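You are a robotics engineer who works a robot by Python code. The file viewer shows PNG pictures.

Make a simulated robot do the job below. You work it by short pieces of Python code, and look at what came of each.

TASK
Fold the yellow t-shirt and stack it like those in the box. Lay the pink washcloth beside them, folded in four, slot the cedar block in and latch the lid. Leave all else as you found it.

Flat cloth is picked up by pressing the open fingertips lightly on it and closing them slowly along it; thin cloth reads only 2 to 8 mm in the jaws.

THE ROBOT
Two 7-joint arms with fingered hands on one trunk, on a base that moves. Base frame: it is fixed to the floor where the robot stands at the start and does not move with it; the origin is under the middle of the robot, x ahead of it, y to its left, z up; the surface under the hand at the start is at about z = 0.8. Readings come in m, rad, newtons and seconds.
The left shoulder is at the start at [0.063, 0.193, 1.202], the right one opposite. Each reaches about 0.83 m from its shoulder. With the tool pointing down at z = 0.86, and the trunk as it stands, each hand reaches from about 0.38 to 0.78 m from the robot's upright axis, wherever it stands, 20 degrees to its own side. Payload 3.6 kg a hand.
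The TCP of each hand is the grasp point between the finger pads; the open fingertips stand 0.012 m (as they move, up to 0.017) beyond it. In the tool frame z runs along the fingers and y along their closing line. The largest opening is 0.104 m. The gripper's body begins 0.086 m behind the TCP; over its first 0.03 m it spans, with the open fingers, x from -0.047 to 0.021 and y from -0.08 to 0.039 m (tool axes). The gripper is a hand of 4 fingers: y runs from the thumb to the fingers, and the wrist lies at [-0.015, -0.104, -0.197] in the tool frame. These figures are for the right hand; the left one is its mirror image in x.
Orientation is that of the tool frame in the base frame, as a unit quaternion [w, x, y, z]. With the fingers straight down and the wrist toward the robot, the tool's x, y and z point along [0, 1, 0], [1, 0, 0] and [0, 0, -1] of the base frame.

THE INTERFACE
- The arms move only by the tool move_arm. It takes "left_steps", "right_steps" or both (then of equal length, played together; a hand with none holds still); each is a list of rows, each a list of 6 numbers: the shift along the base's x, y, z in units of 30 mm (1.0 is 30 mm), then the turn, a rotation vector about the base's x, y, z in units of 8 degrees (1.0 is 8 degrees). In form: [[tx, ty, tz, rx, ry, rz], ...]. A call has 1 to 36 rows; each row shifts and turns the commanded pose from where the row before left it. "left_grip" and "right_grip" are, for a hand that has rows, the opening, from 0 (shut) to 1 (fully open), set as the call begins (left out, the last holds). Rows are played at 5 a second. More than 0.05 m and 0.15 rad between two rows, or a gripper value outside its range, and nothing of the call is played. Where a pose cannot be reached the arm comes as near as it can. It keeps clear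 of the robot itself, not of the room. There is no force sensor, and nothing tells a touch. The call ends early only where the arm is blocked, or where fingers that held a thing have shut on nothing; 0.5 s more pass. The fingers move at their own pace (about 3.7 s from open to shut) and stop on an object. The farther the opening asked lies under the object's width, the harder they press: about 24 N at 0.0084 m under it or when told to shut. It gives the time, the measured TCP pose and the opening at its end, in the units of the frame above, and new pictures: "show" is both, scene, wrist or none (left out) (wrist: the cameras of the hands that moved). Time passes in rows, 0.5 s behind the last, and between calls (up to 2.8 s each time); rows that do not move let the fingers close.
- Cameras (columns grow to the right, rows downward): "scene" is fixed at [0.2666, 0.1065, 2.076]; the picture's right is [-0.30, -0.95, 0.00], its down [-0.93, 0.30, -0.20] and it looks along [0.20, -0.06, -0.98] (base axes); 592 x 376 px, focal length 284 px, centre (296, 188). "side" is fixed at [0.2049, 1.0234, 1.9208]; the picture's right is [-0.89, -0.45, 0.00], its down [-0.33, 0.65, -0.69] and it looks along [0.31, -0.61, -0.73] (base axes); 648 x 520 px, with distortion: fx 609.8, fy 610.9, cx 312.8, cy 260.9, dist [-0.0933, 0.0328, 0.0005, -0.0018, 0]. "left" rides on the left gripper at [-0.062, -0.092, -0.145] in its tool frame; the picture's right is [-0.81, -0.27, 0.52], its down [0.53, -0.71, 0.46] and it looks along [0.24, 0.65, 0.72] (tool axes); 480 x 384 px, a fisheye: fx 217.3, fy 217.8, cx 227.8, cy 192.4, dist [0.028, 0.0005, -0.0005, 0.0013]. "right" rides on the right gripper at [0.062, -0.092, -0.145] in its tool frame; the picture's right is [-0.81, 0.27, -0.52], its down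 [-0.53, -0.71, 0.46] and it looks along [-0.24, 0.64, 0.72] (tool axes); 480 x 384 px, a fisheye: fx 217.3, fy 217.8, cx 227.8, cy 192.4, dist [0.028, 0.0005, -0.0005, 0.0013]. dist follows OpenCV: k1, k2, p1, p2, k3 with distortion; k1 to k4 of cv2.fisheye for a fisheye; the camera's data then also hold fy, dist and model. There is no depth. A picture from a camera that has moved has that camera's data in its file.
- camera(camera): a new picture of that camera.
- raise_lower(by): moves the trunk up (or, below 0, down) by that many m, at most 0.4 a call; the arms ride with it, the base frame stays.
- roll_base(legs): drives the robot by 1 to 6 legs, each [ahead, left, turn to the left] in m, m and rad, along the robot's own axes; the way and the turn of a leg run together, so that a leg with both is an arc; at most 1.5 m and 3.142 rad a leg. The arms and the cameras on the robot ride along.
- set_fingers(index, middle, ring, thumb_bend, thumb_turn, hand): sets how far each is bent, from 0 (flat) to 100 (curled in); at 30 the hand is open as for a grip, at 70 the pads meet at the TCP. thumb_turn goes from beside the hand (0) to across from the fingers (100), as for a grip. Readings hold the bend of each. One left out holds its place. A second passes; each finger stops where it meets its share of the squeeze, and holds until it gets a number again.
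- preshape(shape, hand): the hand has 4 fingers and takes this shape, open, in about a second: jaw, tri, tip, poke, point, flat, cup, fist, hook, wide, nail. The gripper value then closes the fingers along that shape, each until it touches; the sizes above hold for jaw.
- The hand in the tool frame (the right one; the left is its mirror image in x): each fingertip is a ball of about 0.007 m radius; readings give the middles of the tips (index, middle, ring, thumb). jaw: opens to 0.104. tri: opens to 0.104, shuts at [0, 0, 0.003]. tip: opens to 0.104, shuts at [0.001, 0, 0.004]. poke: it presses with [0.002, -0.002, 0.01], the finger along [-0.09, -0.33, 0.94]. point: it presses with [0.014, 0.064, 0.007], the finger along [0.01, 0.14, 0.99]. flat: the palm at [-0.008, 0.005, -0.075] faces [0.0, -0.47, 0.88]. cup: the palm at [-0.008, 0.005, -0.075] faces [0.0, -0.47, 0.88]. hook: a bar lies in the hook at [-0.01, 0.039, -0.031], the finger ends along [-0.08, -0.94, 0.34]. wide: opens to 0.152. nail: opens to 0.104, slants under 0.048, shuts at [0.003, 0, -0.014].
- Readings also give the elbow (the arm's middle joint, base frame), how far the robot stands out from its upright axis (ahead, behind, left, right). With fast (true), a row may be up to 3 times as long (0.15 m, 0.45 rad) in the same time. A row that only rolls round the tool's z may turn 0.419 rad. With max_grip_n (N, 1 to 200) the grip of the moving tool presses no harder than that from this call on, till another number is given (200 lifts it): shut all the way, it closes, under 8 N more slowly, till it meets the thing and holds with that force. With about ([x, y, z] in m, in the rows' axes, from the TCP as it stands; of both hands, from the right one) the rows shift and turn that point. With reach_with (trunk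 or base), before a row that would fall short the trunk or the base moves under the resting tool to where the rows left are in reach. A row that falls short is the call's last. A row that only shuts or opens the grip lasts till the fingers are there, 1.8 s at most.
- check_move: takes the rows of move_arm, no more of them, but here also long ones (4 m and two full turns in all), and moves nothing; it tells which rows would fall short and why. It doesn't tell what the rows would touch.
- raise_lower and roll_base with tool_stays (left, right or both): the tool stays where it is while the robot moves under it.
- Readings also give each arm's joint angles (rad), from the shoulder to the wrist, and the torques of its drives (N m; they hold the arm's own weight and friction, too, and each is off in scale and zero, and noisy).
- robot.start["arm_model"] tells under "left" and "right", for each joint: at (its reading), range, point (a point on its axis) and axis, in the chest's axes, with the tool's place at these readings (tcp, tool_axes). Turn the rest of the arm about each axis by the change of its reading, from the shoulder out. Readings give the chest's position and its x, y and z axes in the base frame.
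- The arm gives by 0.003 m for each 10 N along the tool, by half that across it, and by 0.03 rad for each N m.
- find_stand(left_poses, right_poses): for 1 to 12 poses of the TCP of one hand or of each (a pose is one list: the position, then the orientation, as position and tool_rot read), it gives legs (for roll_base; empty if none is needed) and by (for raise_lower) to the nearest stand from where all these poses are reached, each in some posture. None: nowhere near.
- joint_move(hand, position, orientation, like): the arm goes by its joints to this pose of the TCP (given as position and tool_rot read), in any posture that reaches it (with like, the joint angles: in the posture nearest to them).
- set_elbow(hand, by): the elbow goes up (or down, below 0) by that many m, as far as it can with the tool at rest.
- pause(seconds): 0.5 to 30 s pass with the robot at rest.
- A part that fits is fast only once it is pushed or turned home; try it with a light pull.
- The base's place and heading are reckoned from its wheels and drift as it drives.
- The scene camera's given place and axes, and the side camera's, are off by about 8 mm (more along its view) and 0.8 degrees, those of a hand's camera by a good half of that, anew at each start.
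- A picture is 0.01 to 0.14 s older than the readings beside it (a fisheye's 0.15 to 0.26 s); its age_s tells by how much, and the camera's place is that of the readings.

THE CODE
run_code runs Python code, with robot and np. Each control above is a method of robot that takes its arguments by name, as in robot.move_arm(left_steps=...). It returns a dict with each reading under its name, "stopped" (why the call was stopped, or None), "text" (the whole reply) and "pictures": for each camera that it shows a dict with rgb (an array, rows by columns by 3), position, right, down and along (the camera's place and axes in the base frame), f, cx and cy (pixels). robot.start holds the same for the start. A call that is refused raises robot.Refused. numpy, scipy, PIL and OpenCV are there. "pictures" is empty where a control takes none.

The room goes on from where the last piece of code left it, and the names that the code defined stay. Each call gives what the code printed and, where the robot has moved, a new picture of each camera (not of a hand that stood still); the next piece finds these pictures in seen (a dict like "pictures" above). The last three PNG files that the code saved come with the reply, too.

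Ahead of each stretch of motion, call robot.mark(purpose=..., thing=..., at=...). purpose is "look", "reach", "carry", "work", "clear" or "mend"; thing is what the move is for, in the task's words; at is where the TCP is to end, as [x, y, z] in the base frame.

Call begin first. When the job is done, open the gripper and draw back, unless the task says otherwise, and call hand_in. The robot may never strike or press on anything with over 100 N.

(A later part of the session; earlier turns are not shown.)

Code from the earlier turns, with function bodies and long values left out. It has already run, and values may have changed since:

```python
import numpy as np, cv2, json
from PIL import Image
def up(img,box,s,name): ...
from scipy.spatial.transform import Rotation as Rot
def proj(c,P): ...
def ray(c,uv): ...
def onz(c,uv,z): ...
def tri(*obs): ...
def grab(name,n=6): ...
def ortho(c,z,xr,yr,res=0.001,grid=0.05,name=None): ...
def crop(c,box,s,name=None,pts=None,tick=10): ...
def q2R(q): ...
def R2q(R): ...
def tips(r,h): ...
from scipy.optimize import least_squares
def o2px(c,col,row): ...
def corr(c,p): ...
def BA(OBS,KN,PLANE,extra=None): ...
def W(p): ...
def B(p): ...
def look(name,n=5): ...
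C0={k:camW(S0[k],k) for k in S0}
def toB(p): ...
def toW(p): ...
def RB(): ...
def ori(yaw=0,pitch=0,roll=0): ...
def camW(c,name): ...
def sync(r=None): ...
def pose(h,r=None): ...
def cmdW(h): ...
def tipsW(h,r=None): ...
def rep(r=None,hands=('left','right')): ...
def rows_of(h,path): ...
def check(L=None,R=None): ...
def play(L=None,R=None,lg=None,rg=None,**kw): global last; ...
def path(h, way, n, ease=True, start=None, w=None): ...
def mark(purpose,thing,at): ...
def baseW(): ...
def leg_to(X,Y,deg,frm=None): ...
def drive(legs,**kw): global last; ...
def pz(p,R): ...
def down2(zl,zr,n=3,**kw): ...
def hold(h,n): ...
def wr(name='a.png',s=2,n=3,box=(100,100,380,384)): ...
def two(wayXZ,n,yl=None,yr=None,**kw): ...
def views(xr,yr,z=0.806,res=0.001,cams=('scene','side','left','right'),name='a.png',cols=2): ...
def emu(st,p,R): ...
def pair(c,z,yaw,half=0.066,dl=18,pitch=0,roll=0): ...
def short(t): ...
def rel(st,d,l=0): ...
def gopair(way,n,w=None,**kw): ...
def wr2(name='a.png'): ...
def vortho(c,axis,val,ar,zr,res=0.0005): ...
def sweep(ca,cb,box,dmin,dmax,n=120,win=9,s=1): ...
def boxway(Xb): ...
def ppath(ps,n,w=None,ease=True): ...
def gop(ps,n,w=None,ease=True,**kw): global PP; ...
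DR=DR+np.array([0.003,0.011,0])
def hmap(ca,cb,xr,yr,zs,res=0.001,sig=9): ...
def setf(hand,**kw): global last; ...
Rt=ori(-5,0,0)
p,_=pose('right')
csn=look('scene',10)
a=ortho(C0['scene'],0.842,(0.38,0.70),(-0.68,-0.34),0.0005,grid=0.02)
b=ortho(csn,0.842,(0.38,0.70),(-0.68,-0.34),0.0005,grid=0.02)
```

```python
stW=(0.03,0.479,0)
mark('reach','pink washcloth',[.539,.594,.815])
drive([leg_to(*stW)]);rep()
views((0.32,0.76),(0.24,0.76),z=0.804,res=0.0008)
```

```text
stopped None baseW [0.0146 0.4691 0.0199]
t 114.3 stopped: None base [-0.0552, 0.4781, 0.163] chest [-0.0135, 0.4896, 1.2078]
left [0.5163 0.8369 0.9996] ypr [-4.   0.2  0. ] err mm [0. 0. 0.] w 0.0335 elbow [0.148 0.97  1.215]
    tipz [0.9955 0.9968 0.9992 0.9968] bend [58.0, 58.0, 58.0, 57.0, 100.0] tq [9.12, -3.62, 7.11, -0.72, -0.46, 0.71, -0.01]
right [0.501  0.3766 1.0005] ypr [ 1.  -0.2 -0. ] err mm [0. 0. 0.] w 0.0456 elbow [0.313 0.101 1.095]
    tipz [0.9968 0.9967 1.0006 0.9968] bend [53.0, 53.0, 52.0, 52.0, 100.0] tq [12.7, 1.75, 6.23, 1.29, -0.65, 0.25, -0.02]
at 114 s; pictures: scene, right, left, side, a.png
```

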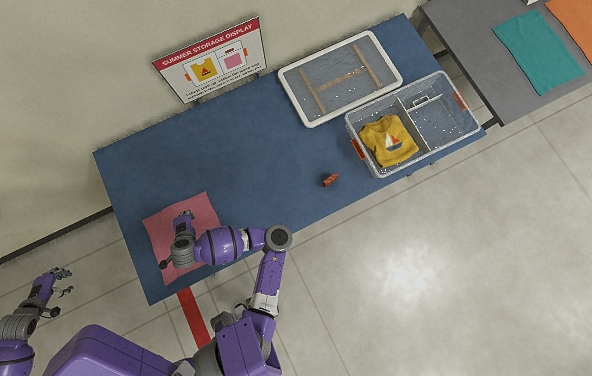

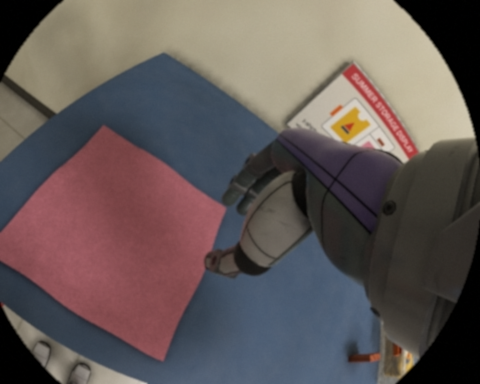

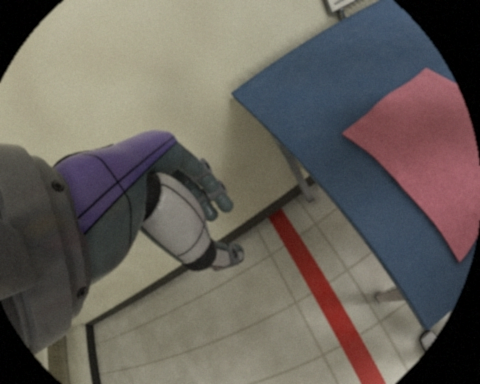

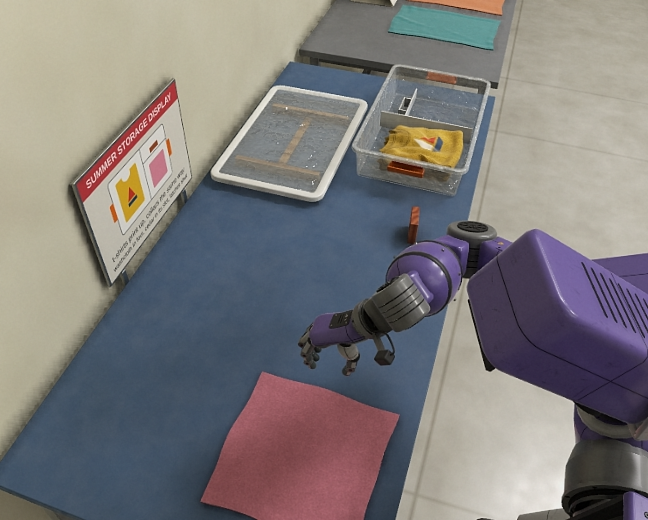

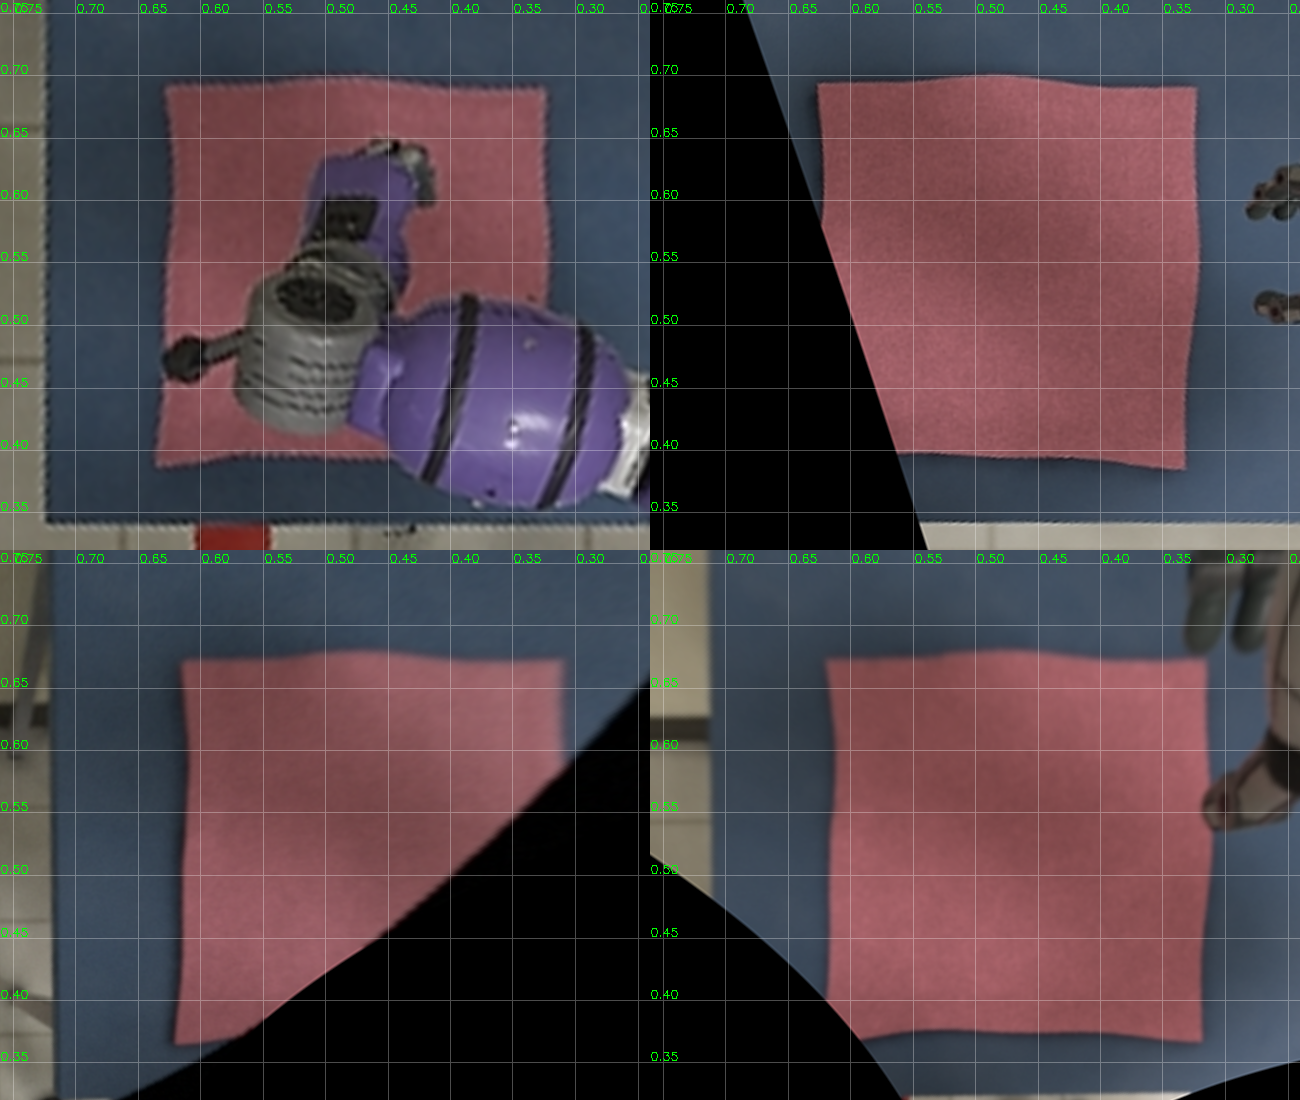

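```python
def fitDR(seenp,truep):
    global DR
    told=np.array([W(toB([a,b,0]))[:2] for a,b in seenp]);tr=np.array(truep,float)
    def res(x): return ((Rot.from_rotvec([0,0,x[2]]).apply(np.c_[tr,np.zeros(len(tr))])[:,:2]+x[:2])-told).ravel()
    s=least_squares(res,DR);DR=s.x;print('DR',DR,'res mm',(s.fun*1000).round(1))
fitDR([(0.673,0.618),(0.674,0.314),(0.366,0.318),(0.672,0.615),(0.364,0.621)],[(0.693,0.6265),(0.6895,0.3224),(0.3846,0.3318),(0.693,0.6265),(0.388,0.635)])
print(np.array(baseW()))
SB={k:look(k,16) for k in('scene','side')}
a=ortho(SB['scene'],0.85,(0.34,0.74),(-0.94,-0.32),0.0006,grid=0.02);b=ortho(SB['side'],0.85,(0.34,0.74),(-0.94,-0.32),0.0006,grid=0.02)
Image.fromarray(np.vstack([a,b])).save('a.png')
crop(SB['side'],(345,55,505,205),8,'b.png',tick=10);crop(SB['scene'],(335,60,495,190),8,'c.png',tick=10);
```

```text
DR [-0.0131 -0.0077  0.015 ] res mm [-1.6 -0.9 -1.5 -1.   1.4 -0.2 -0.6  2.1  2.3  0. ]
[0.034  0.4883 0.0049]
at 114 s; pictures: a.png, b.png, c.png
```

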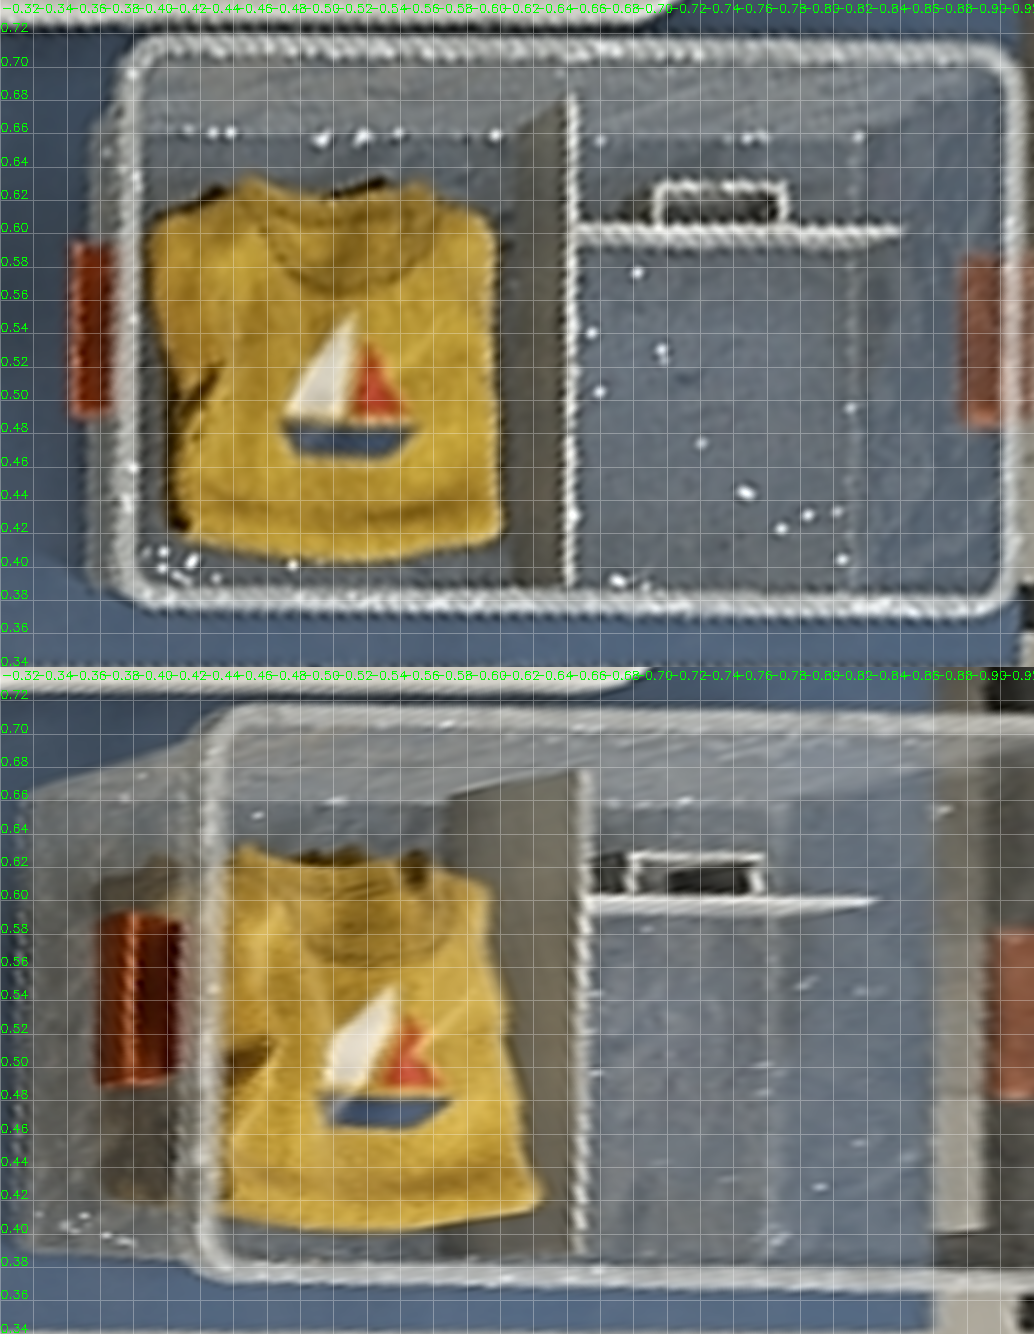

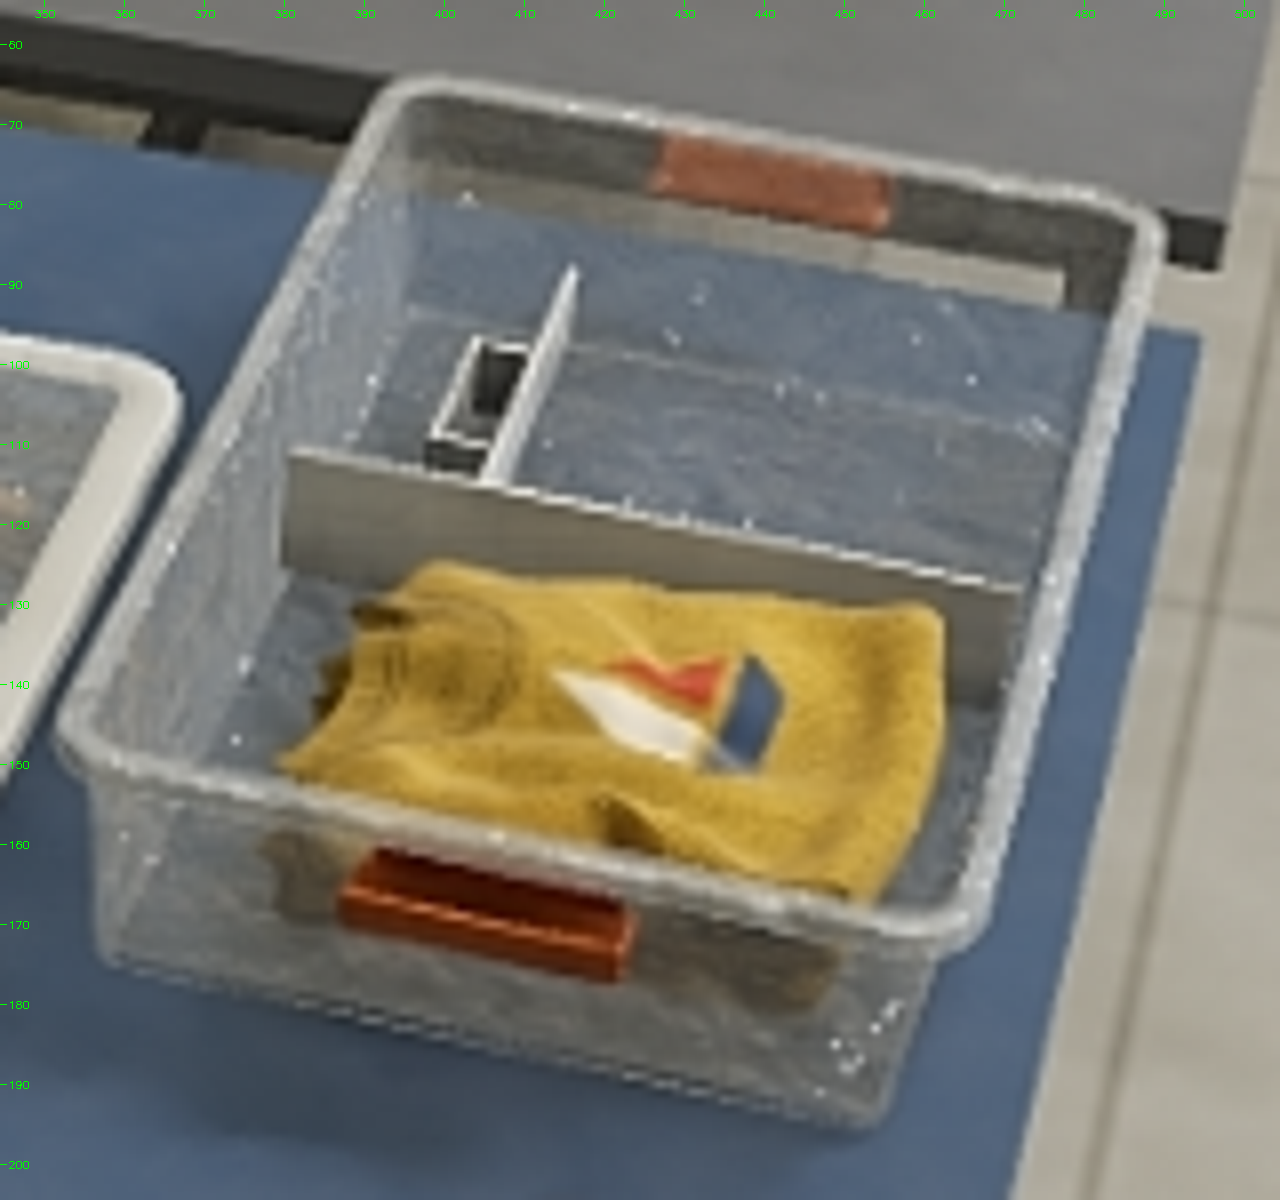

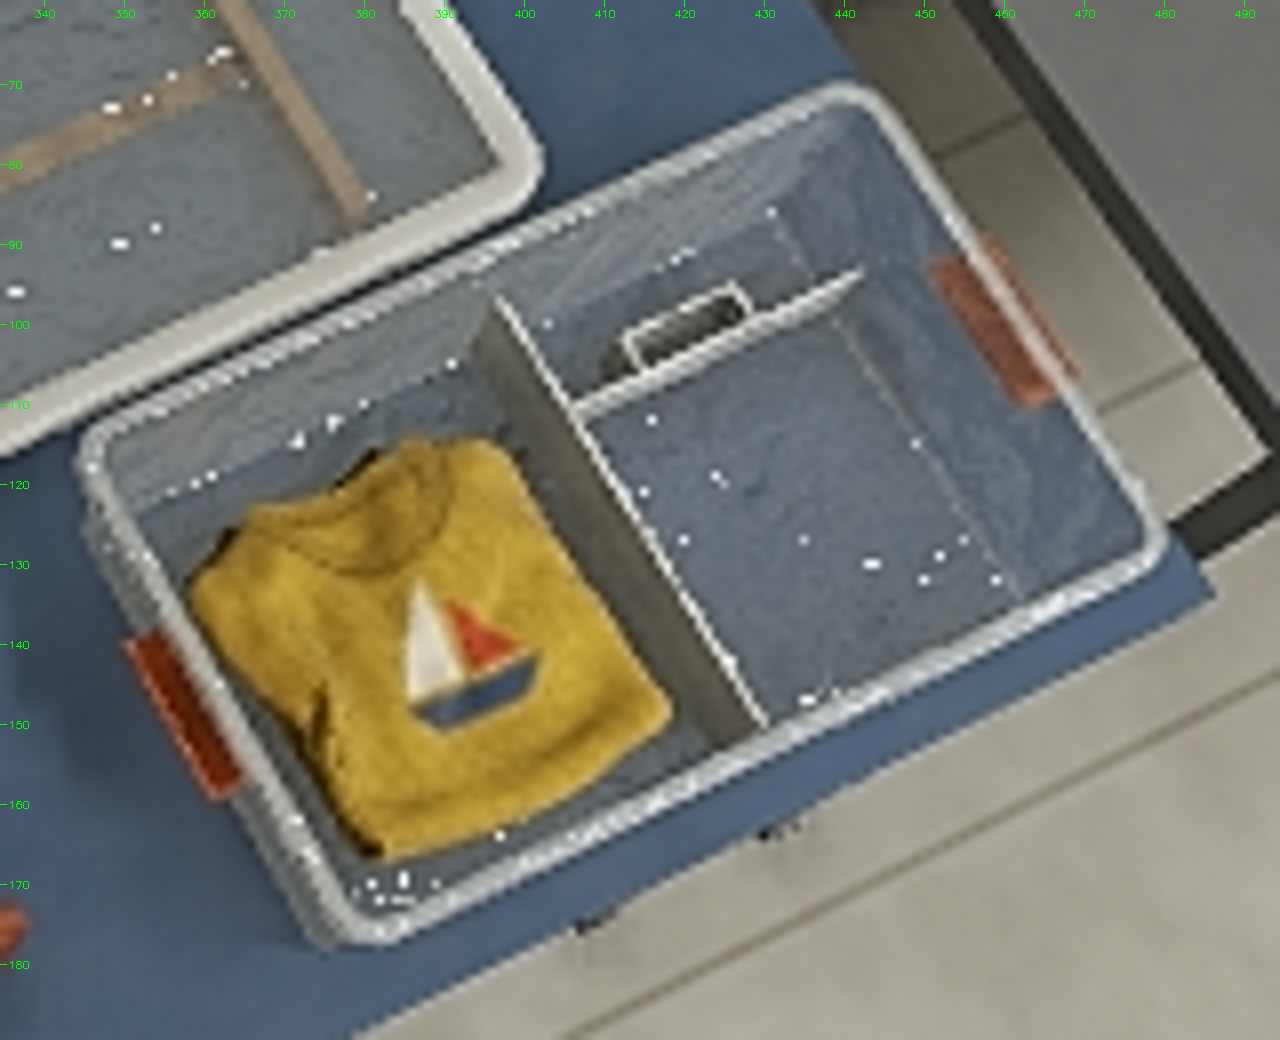

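```python
WL=np.array([.5415,.592]);WR=np.array([.539,.356])
L=path('left',[([.54,.66,.93],ori(-1,-.5)),([*WL,.85],ori(0,-.7)),([*WL,.825],ori(0,-.7)),([*WL,.8145],ori(0,-.7))],15,w=[5,4,2.3,2.3])
R=path('right',[([.533,.365,.93],ori(0,-.5)),([*WR,.85],ori(0,-.7)),([*WR,.825],ori(0,-.7)),([*WR,.8145],ori(0,-.7))],15,w=[5,4,2.3,2.3])
mark('reach','pink washcloth',[*WL,.8145])
t=check(L,R);print(short(t))
if t.startswith('every'): play(L,R,lg=.44,rg=.44);rep()
views((0.32,0.76),(0.24,0.76),z=0.804,res=0.0008,cams=('left','right'))
```

```text
every row is in reach
t 117.6 stopped: None base [-0.0551, 0.478, 0.163] chest [-0.0132, 0.4887, 1.2074]
left [0.5413 0.5909 0.8153] ypr [-0.  -0.8 -0.2] err mm [-0.2 -1.1  0.8] w 0.0456 elbow [0.353 0.851 1.142]
    tipz [0.8113 0.8128 0.8158 0.8123] bend [53.0, 52.0, 53.0, 54.0, 100.0] tq [13.33, 0.32, 5.43, 0.79, -0.64, 0.12, -0.02]
right [0.5391 0.3558 0.8151] ypr [ 0.2 -0.7  0.2] err mm [ 0.1 -0.2  0.6] w 0.0456 elbow [0.269 0.101 1.029]
    tipz [0.8117 0.8116 0.8154 0.8111] bend [53.0, 53.0, 52.0, 52.0, 100.0] tq [10.68, 3.77, 5.91, 2.92, -0.39, 0.24, -0.02]
at 118 s; pictures: scene, right, left, side, a.png
```

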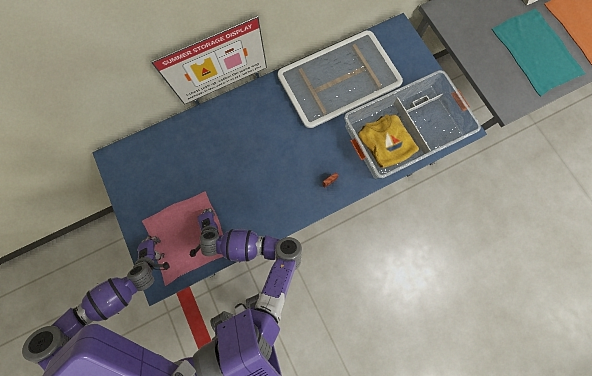

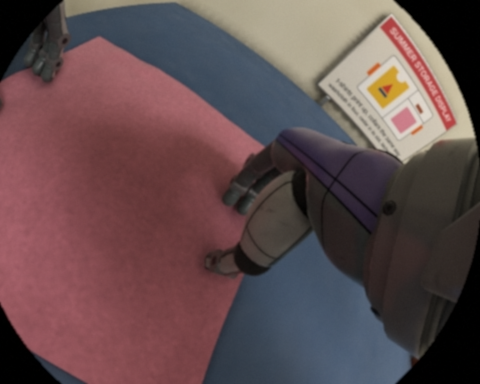

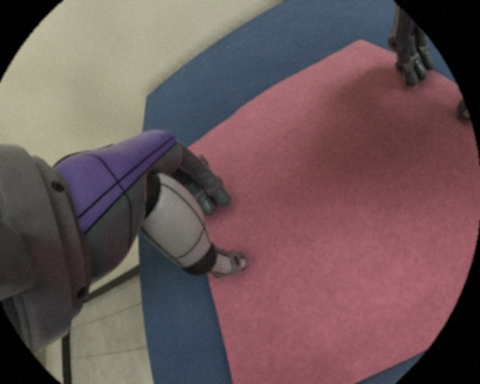

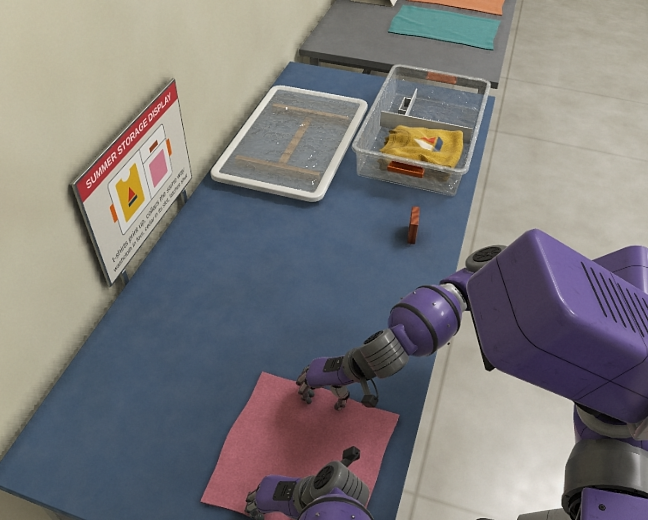

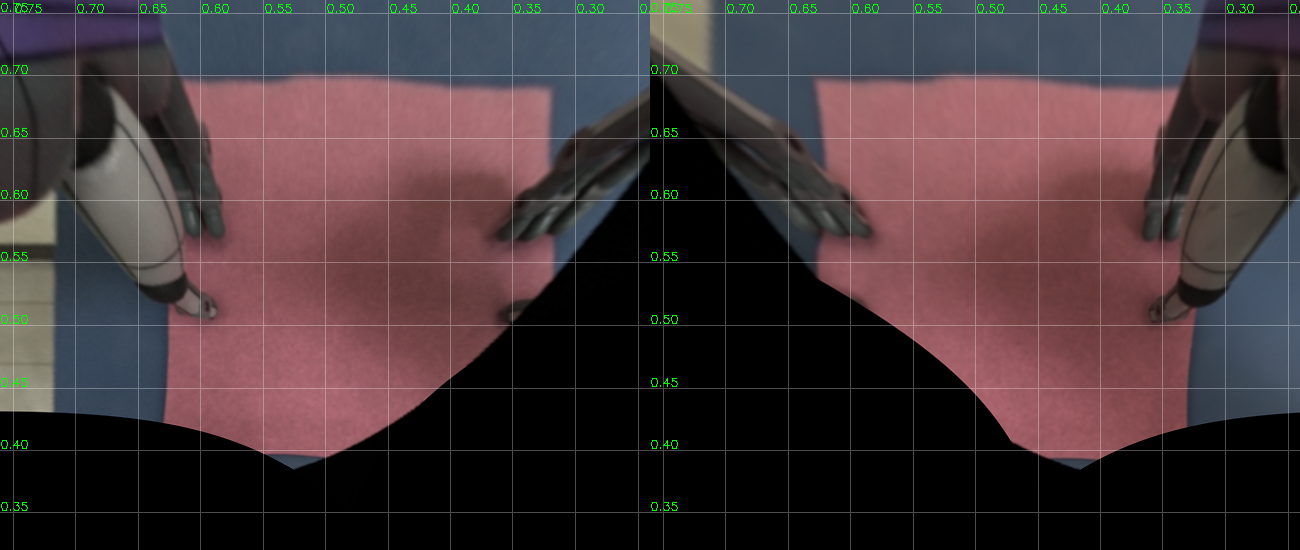

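```python
mark('work','pink washcloth',[.46,WL[1],.965])
L=[([*WL,.8128],ori(0,-.7))]*11;R=[([*WR,.8128],ori(0,-.7))]*11
play(L,R,lg=0,rg=0);rep()
YL,YR=WL[1]+.001,WR[1]-.001
wr2('b.png')
two([(.532,.84,0),(.50,.91,0),(.462,.965,0)],14);rep()
wr2();crop(grab('side'),(200,330,440,520),5,'c.png',tick=0);
```

```text
t 120.3 stopped: None base [-0.0552, 0.4779, 0.163] chest [-0.0141, 0.4885, 1.2074]
left [0.5411 0.5904 0.8156] ypr [-0.  -0.9 -0.2] err mm [-0.4 -1.6  2.8] w 0.0 elbow [0.353 0.851 1.142]
    tipz [0.8114 0.8126 0.8152 0.8115] bend [71.0, 71.0, 72.0, 68.0, 100.0] tq [11.58, 1.05, 4.39, 0.04, -0.62, 0.0, -0.01]
right [0.5394 0.3556 0.8163] ypr [ 0.1 -1.   0.2] err mm [ 0.4 -0.4  3.5] w 0.0 elbow [0.269 0.101 1.029]
    tipz [0.8121 0.8113 0.8162 0.8115] bend [70.0, 70.0, 72.0, 70.0, 100.0] tq [8.78, 3.5, 4.4, 2.42, 0.24, 0.05, -0.07]
t 123.7 stopped: None base [-0.0551, 0.478, 0.163] chest [-0.0129, 0.4888, 1.2071]
left [0.4618 0.5916 0.9654] ypr [0. 0. 0.] err mm [-0.2 -1.4  0.4] w 0.0 elbow [0.331 0.888 1.221]
    tipz [0.9612 0.9615 0.9651 0.9622] bend [70.0, 71.0, 72.0, 69.0, 100.0] tq [11.82, 0.56, 5.43, -0.48, -0.78, -0.52, -0.15]
right [0.4621 0.3543 0.9651] ypr [ 0.2 -0.3 -0. ] err mm [ 0.1 -0.7  0.1] w 0.0 elbow [0.278 0.072 1.085]
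    tipz [0.9615 0.959  0.9651 0.9611] bend [70.0, 69.0, 72.0, 70.0, 100.0] tq [10.95, 3.73, 6.17, 0.64, -0.75, -0.27, -0.14]
at 126 s; pictures: scene, right, left, side, b.png, a.png, c.png
```

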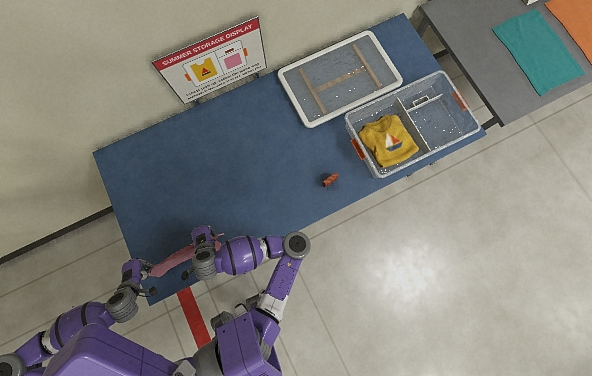

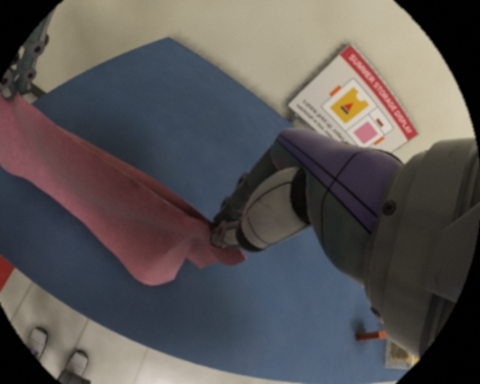

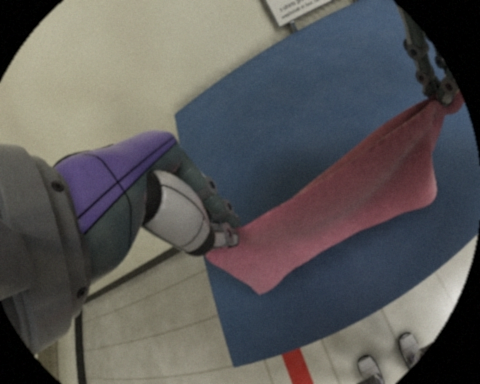

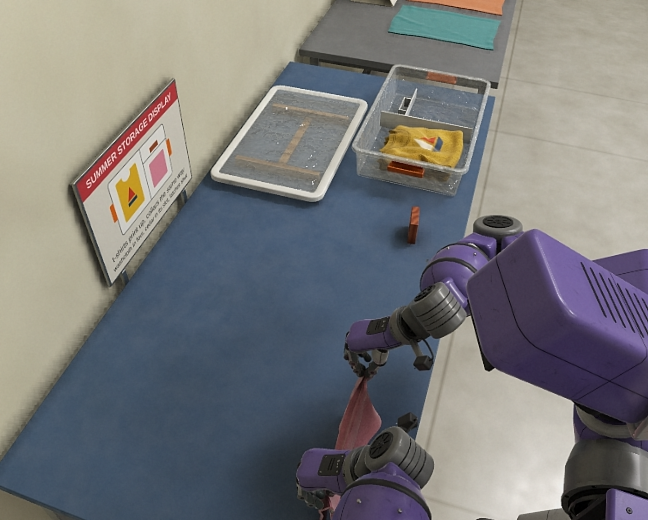

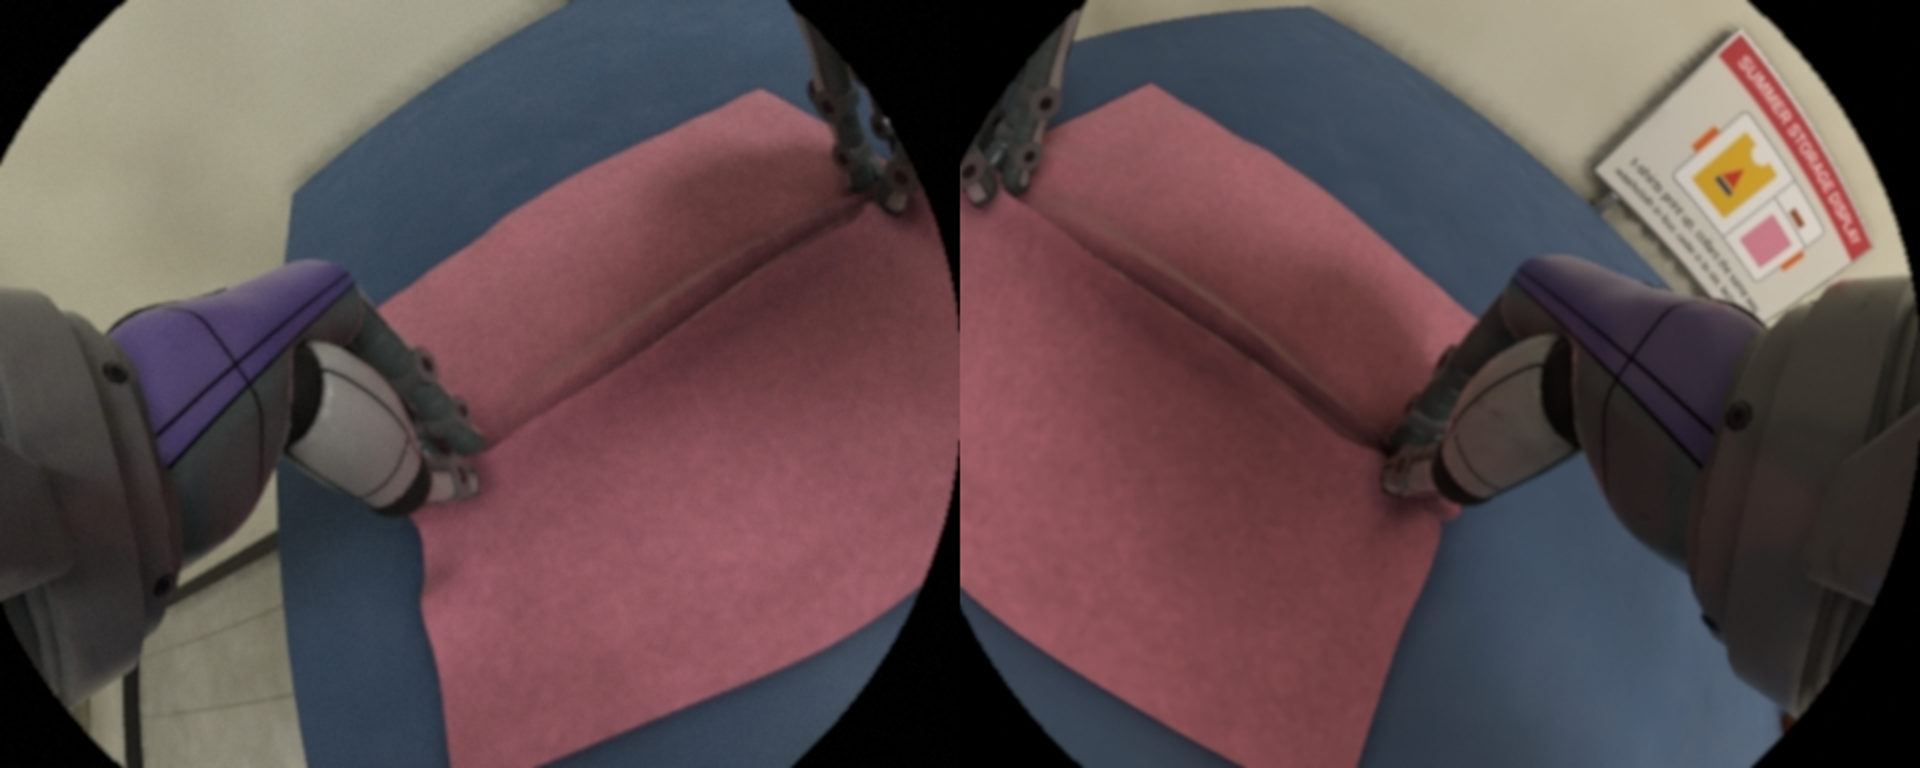

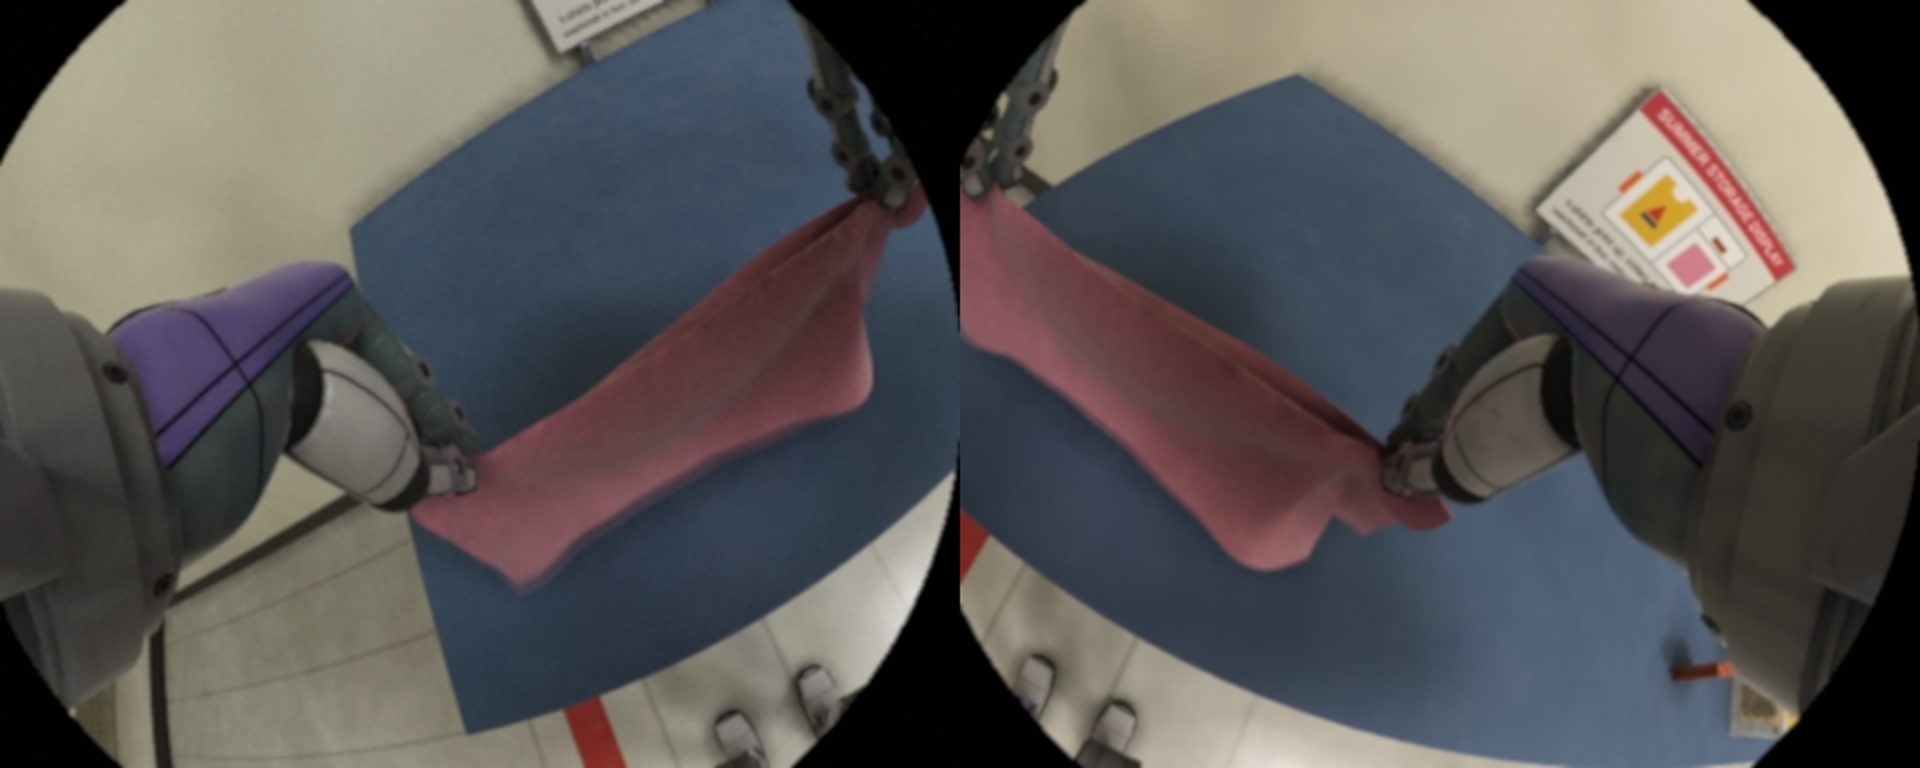

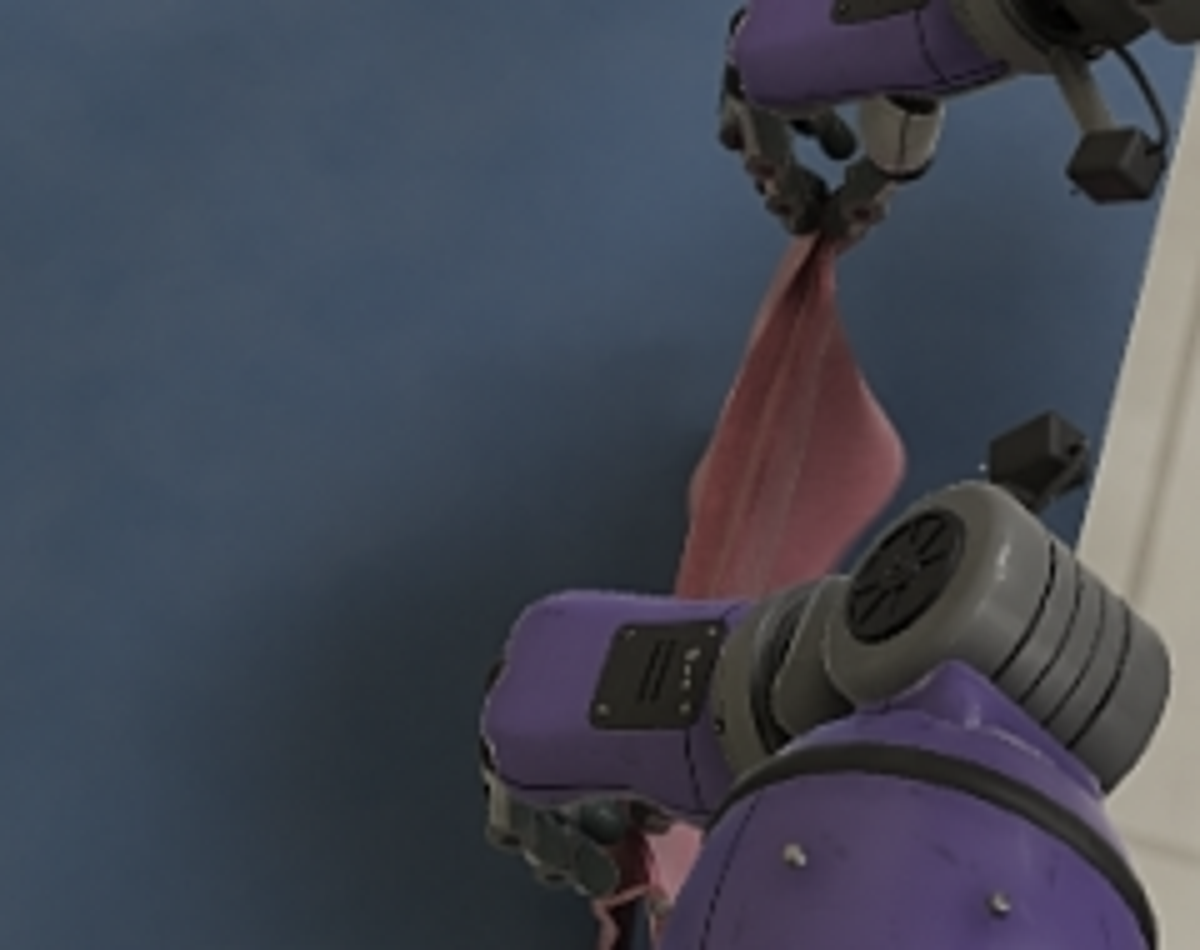

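```python
mark('work','pink washcloth',[.64,YL,.822])
two([(.485,.935,0),(.56,.875,0),(.615,.833,0),(.64,.822,0)],18,YL+.001,YR-.001);rep()
wr2();views((0.36,0.76),(0.24,0.72),z=0.806,res=0.0008,name='b.png')
```

```text
t 129.6 stopped: None base [-0.0551, 0.478, 0.163] chest [-0.0132, 0.4887, 1.2074]
left [0.6397 0.5921 0.8225] ypr [-0.   0.1 -0.1] err mm [-0.3 -1.9  0.5] w 0.0 elbow [0.376 0.813 1.147]
    tipz [0.8183 0.8186 0.8222 0.8193] bend [70.0, 71.0, 72.0, 69.0, 100.0] tq [15.59, 1.58, 5.25, -1.59, -0.93, -0.38, -0.17]
right [0.6396 0.3541 0.8225] ypr [ 0.3 -0.2  0.1] err mm [-0.4  0.1  0.5] w 0.0 elbow [0.318 0.147 1.038]
    tipz [0.8189 0.8164 0.8224 0.8186] bend [70.0, 69.0, 72.0, 70.0, 100.0] tq [14.48, 3.94, 6.3, 1.64, -1.01, -0.11, -0.14]
at 130 s; pictures: scene, right, left, side, a.png, b.png
```

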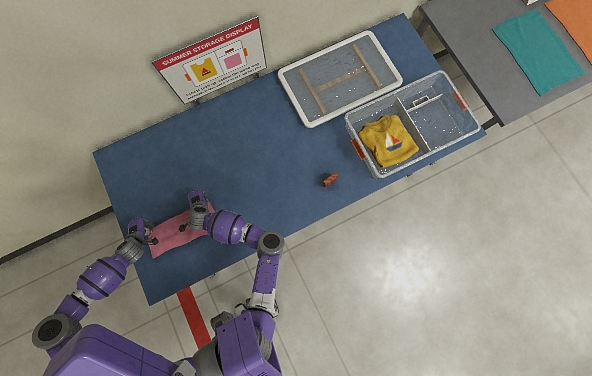

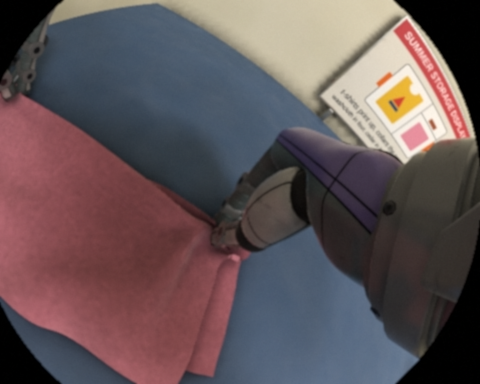

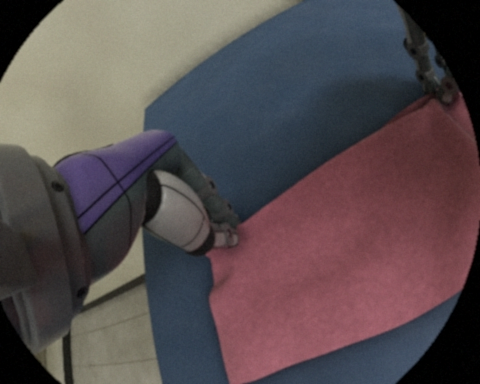

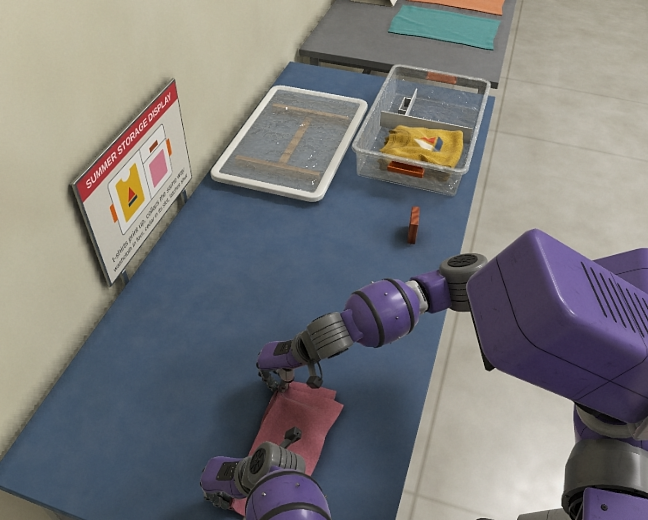

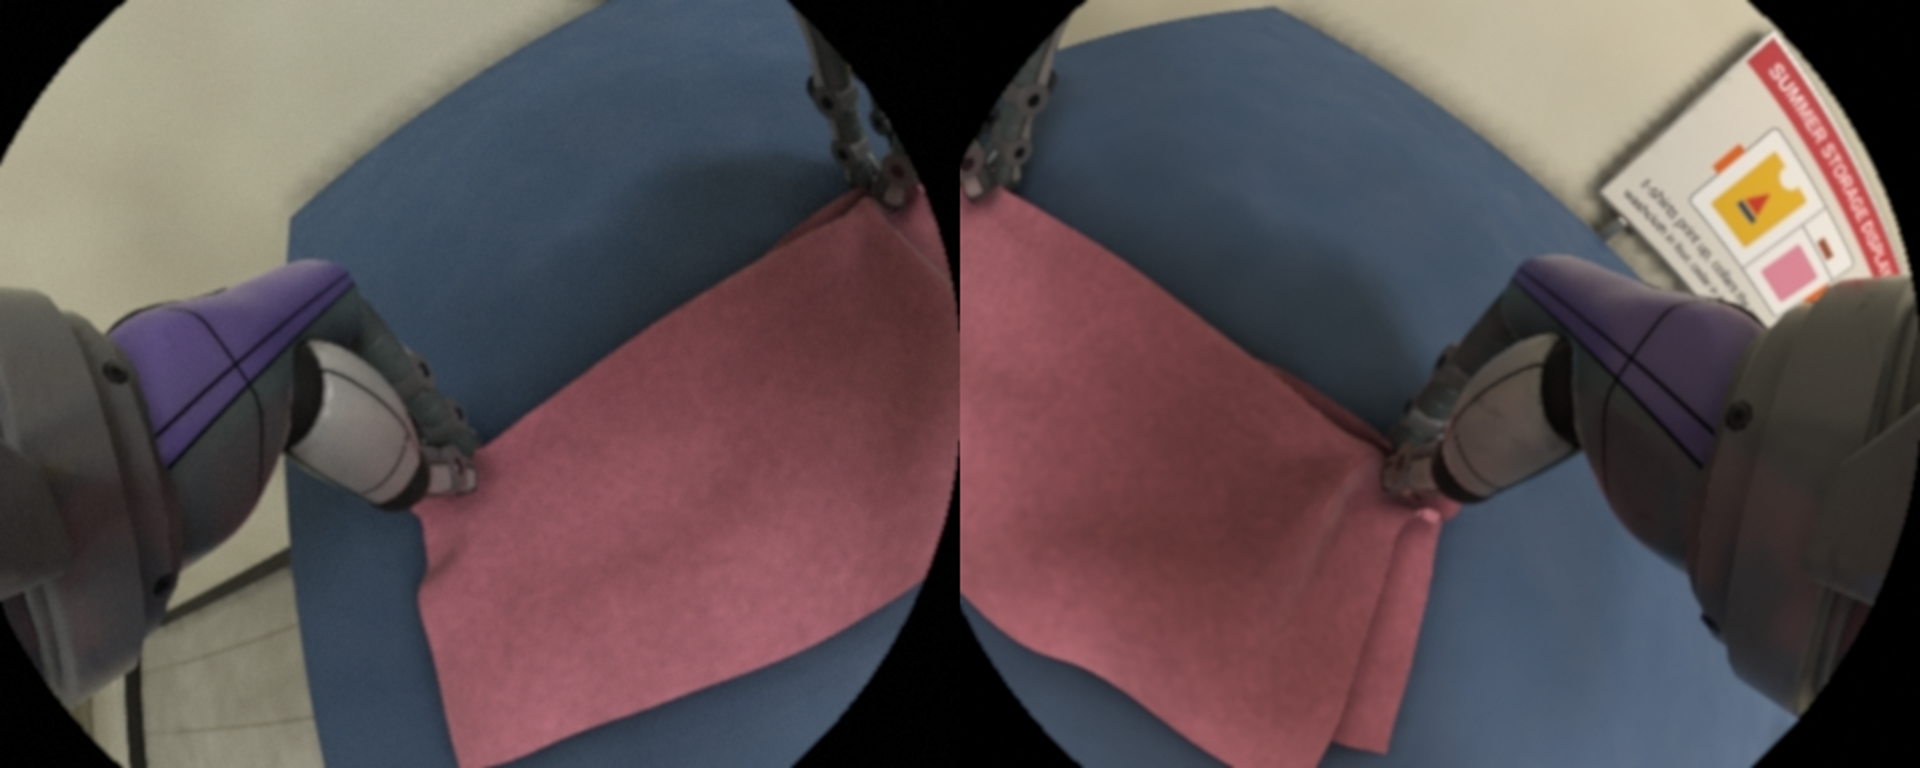

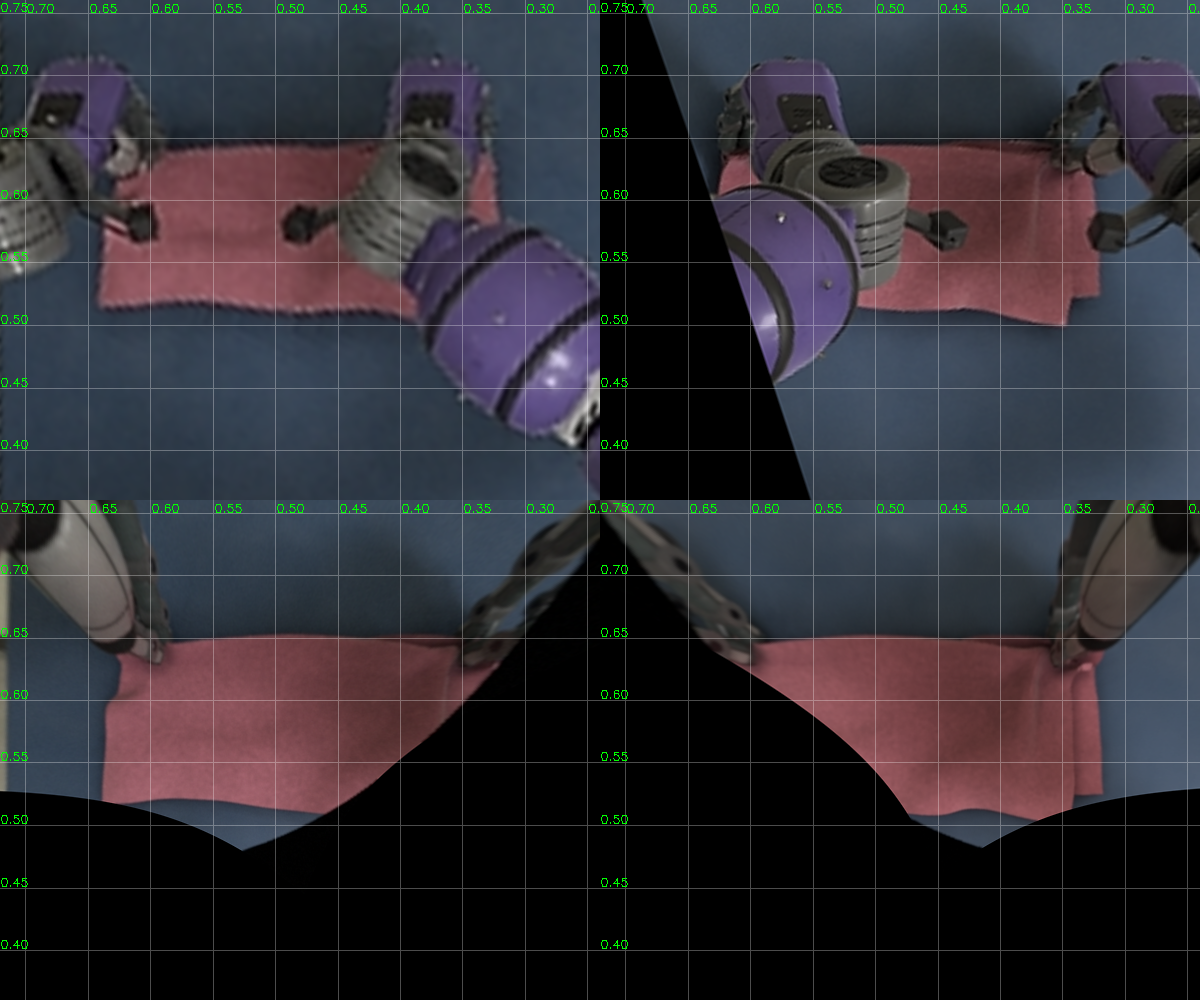

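```python
mark('clear','pink washcloth',[.62,YL,.92])
L=path('left',[([.651,YL+.001,.825],ori())],4,ease=False);R=path('right',[([.651,YR-.001,.825],ori())],4,ease=False)
L+=path('left',[([.654,YL+.001,.86],ori()),([.62,YL+.01,.92],ori(-25))],9,start=L[-1]);R+=path('right',[([.654,YR-.001,.86],ori()),([.60,YR-.01,.92],ori(25))],9,start=R[-1])
play(L,R,lg=.44,rg=.44);rep()
wr2();views((0.40,0.76),(0.24,0.72),z=0.806,res=0.0007,name='b.png')
```

```text
t 132.7 stopped: None base [-0.0551, 0.478, 0.163] chest [-0.0134, 0.4886, 1.2086]
left [0.6195 0.6021 0.9209] ypr [-24.7  -0.1   0.2] err mm [-0.5 -0.9  0.9] w 0.0464 elbow [0.35  0.865 1.21 ]
    tipz [0.917  0.9164 0.9206 0.918 ] bend [53.0, 53.0, 53.0, 52.0, 100.0] tq [15.67, -0.39, 7.06, -1.3, -0.43, 0.51, 0.04]
right [0.5998 0.3445 0.9202] ypr [25.  -0.1  0.2] err mm [-0.2 -0.5  0.2] w 0.046 elbow [0.3   0.09  1.088]
    tipz [0.9157 0.916  0.9208 0.917 ] bend [52.0, 52.0, 53.0, 51.0, 100.0] tq [13.24, 2.7, 7.43, 2.21, -0.32, 0.71, -0.03]
at 133 s; pictures: scene, right, left, side, a.png, b.png
```

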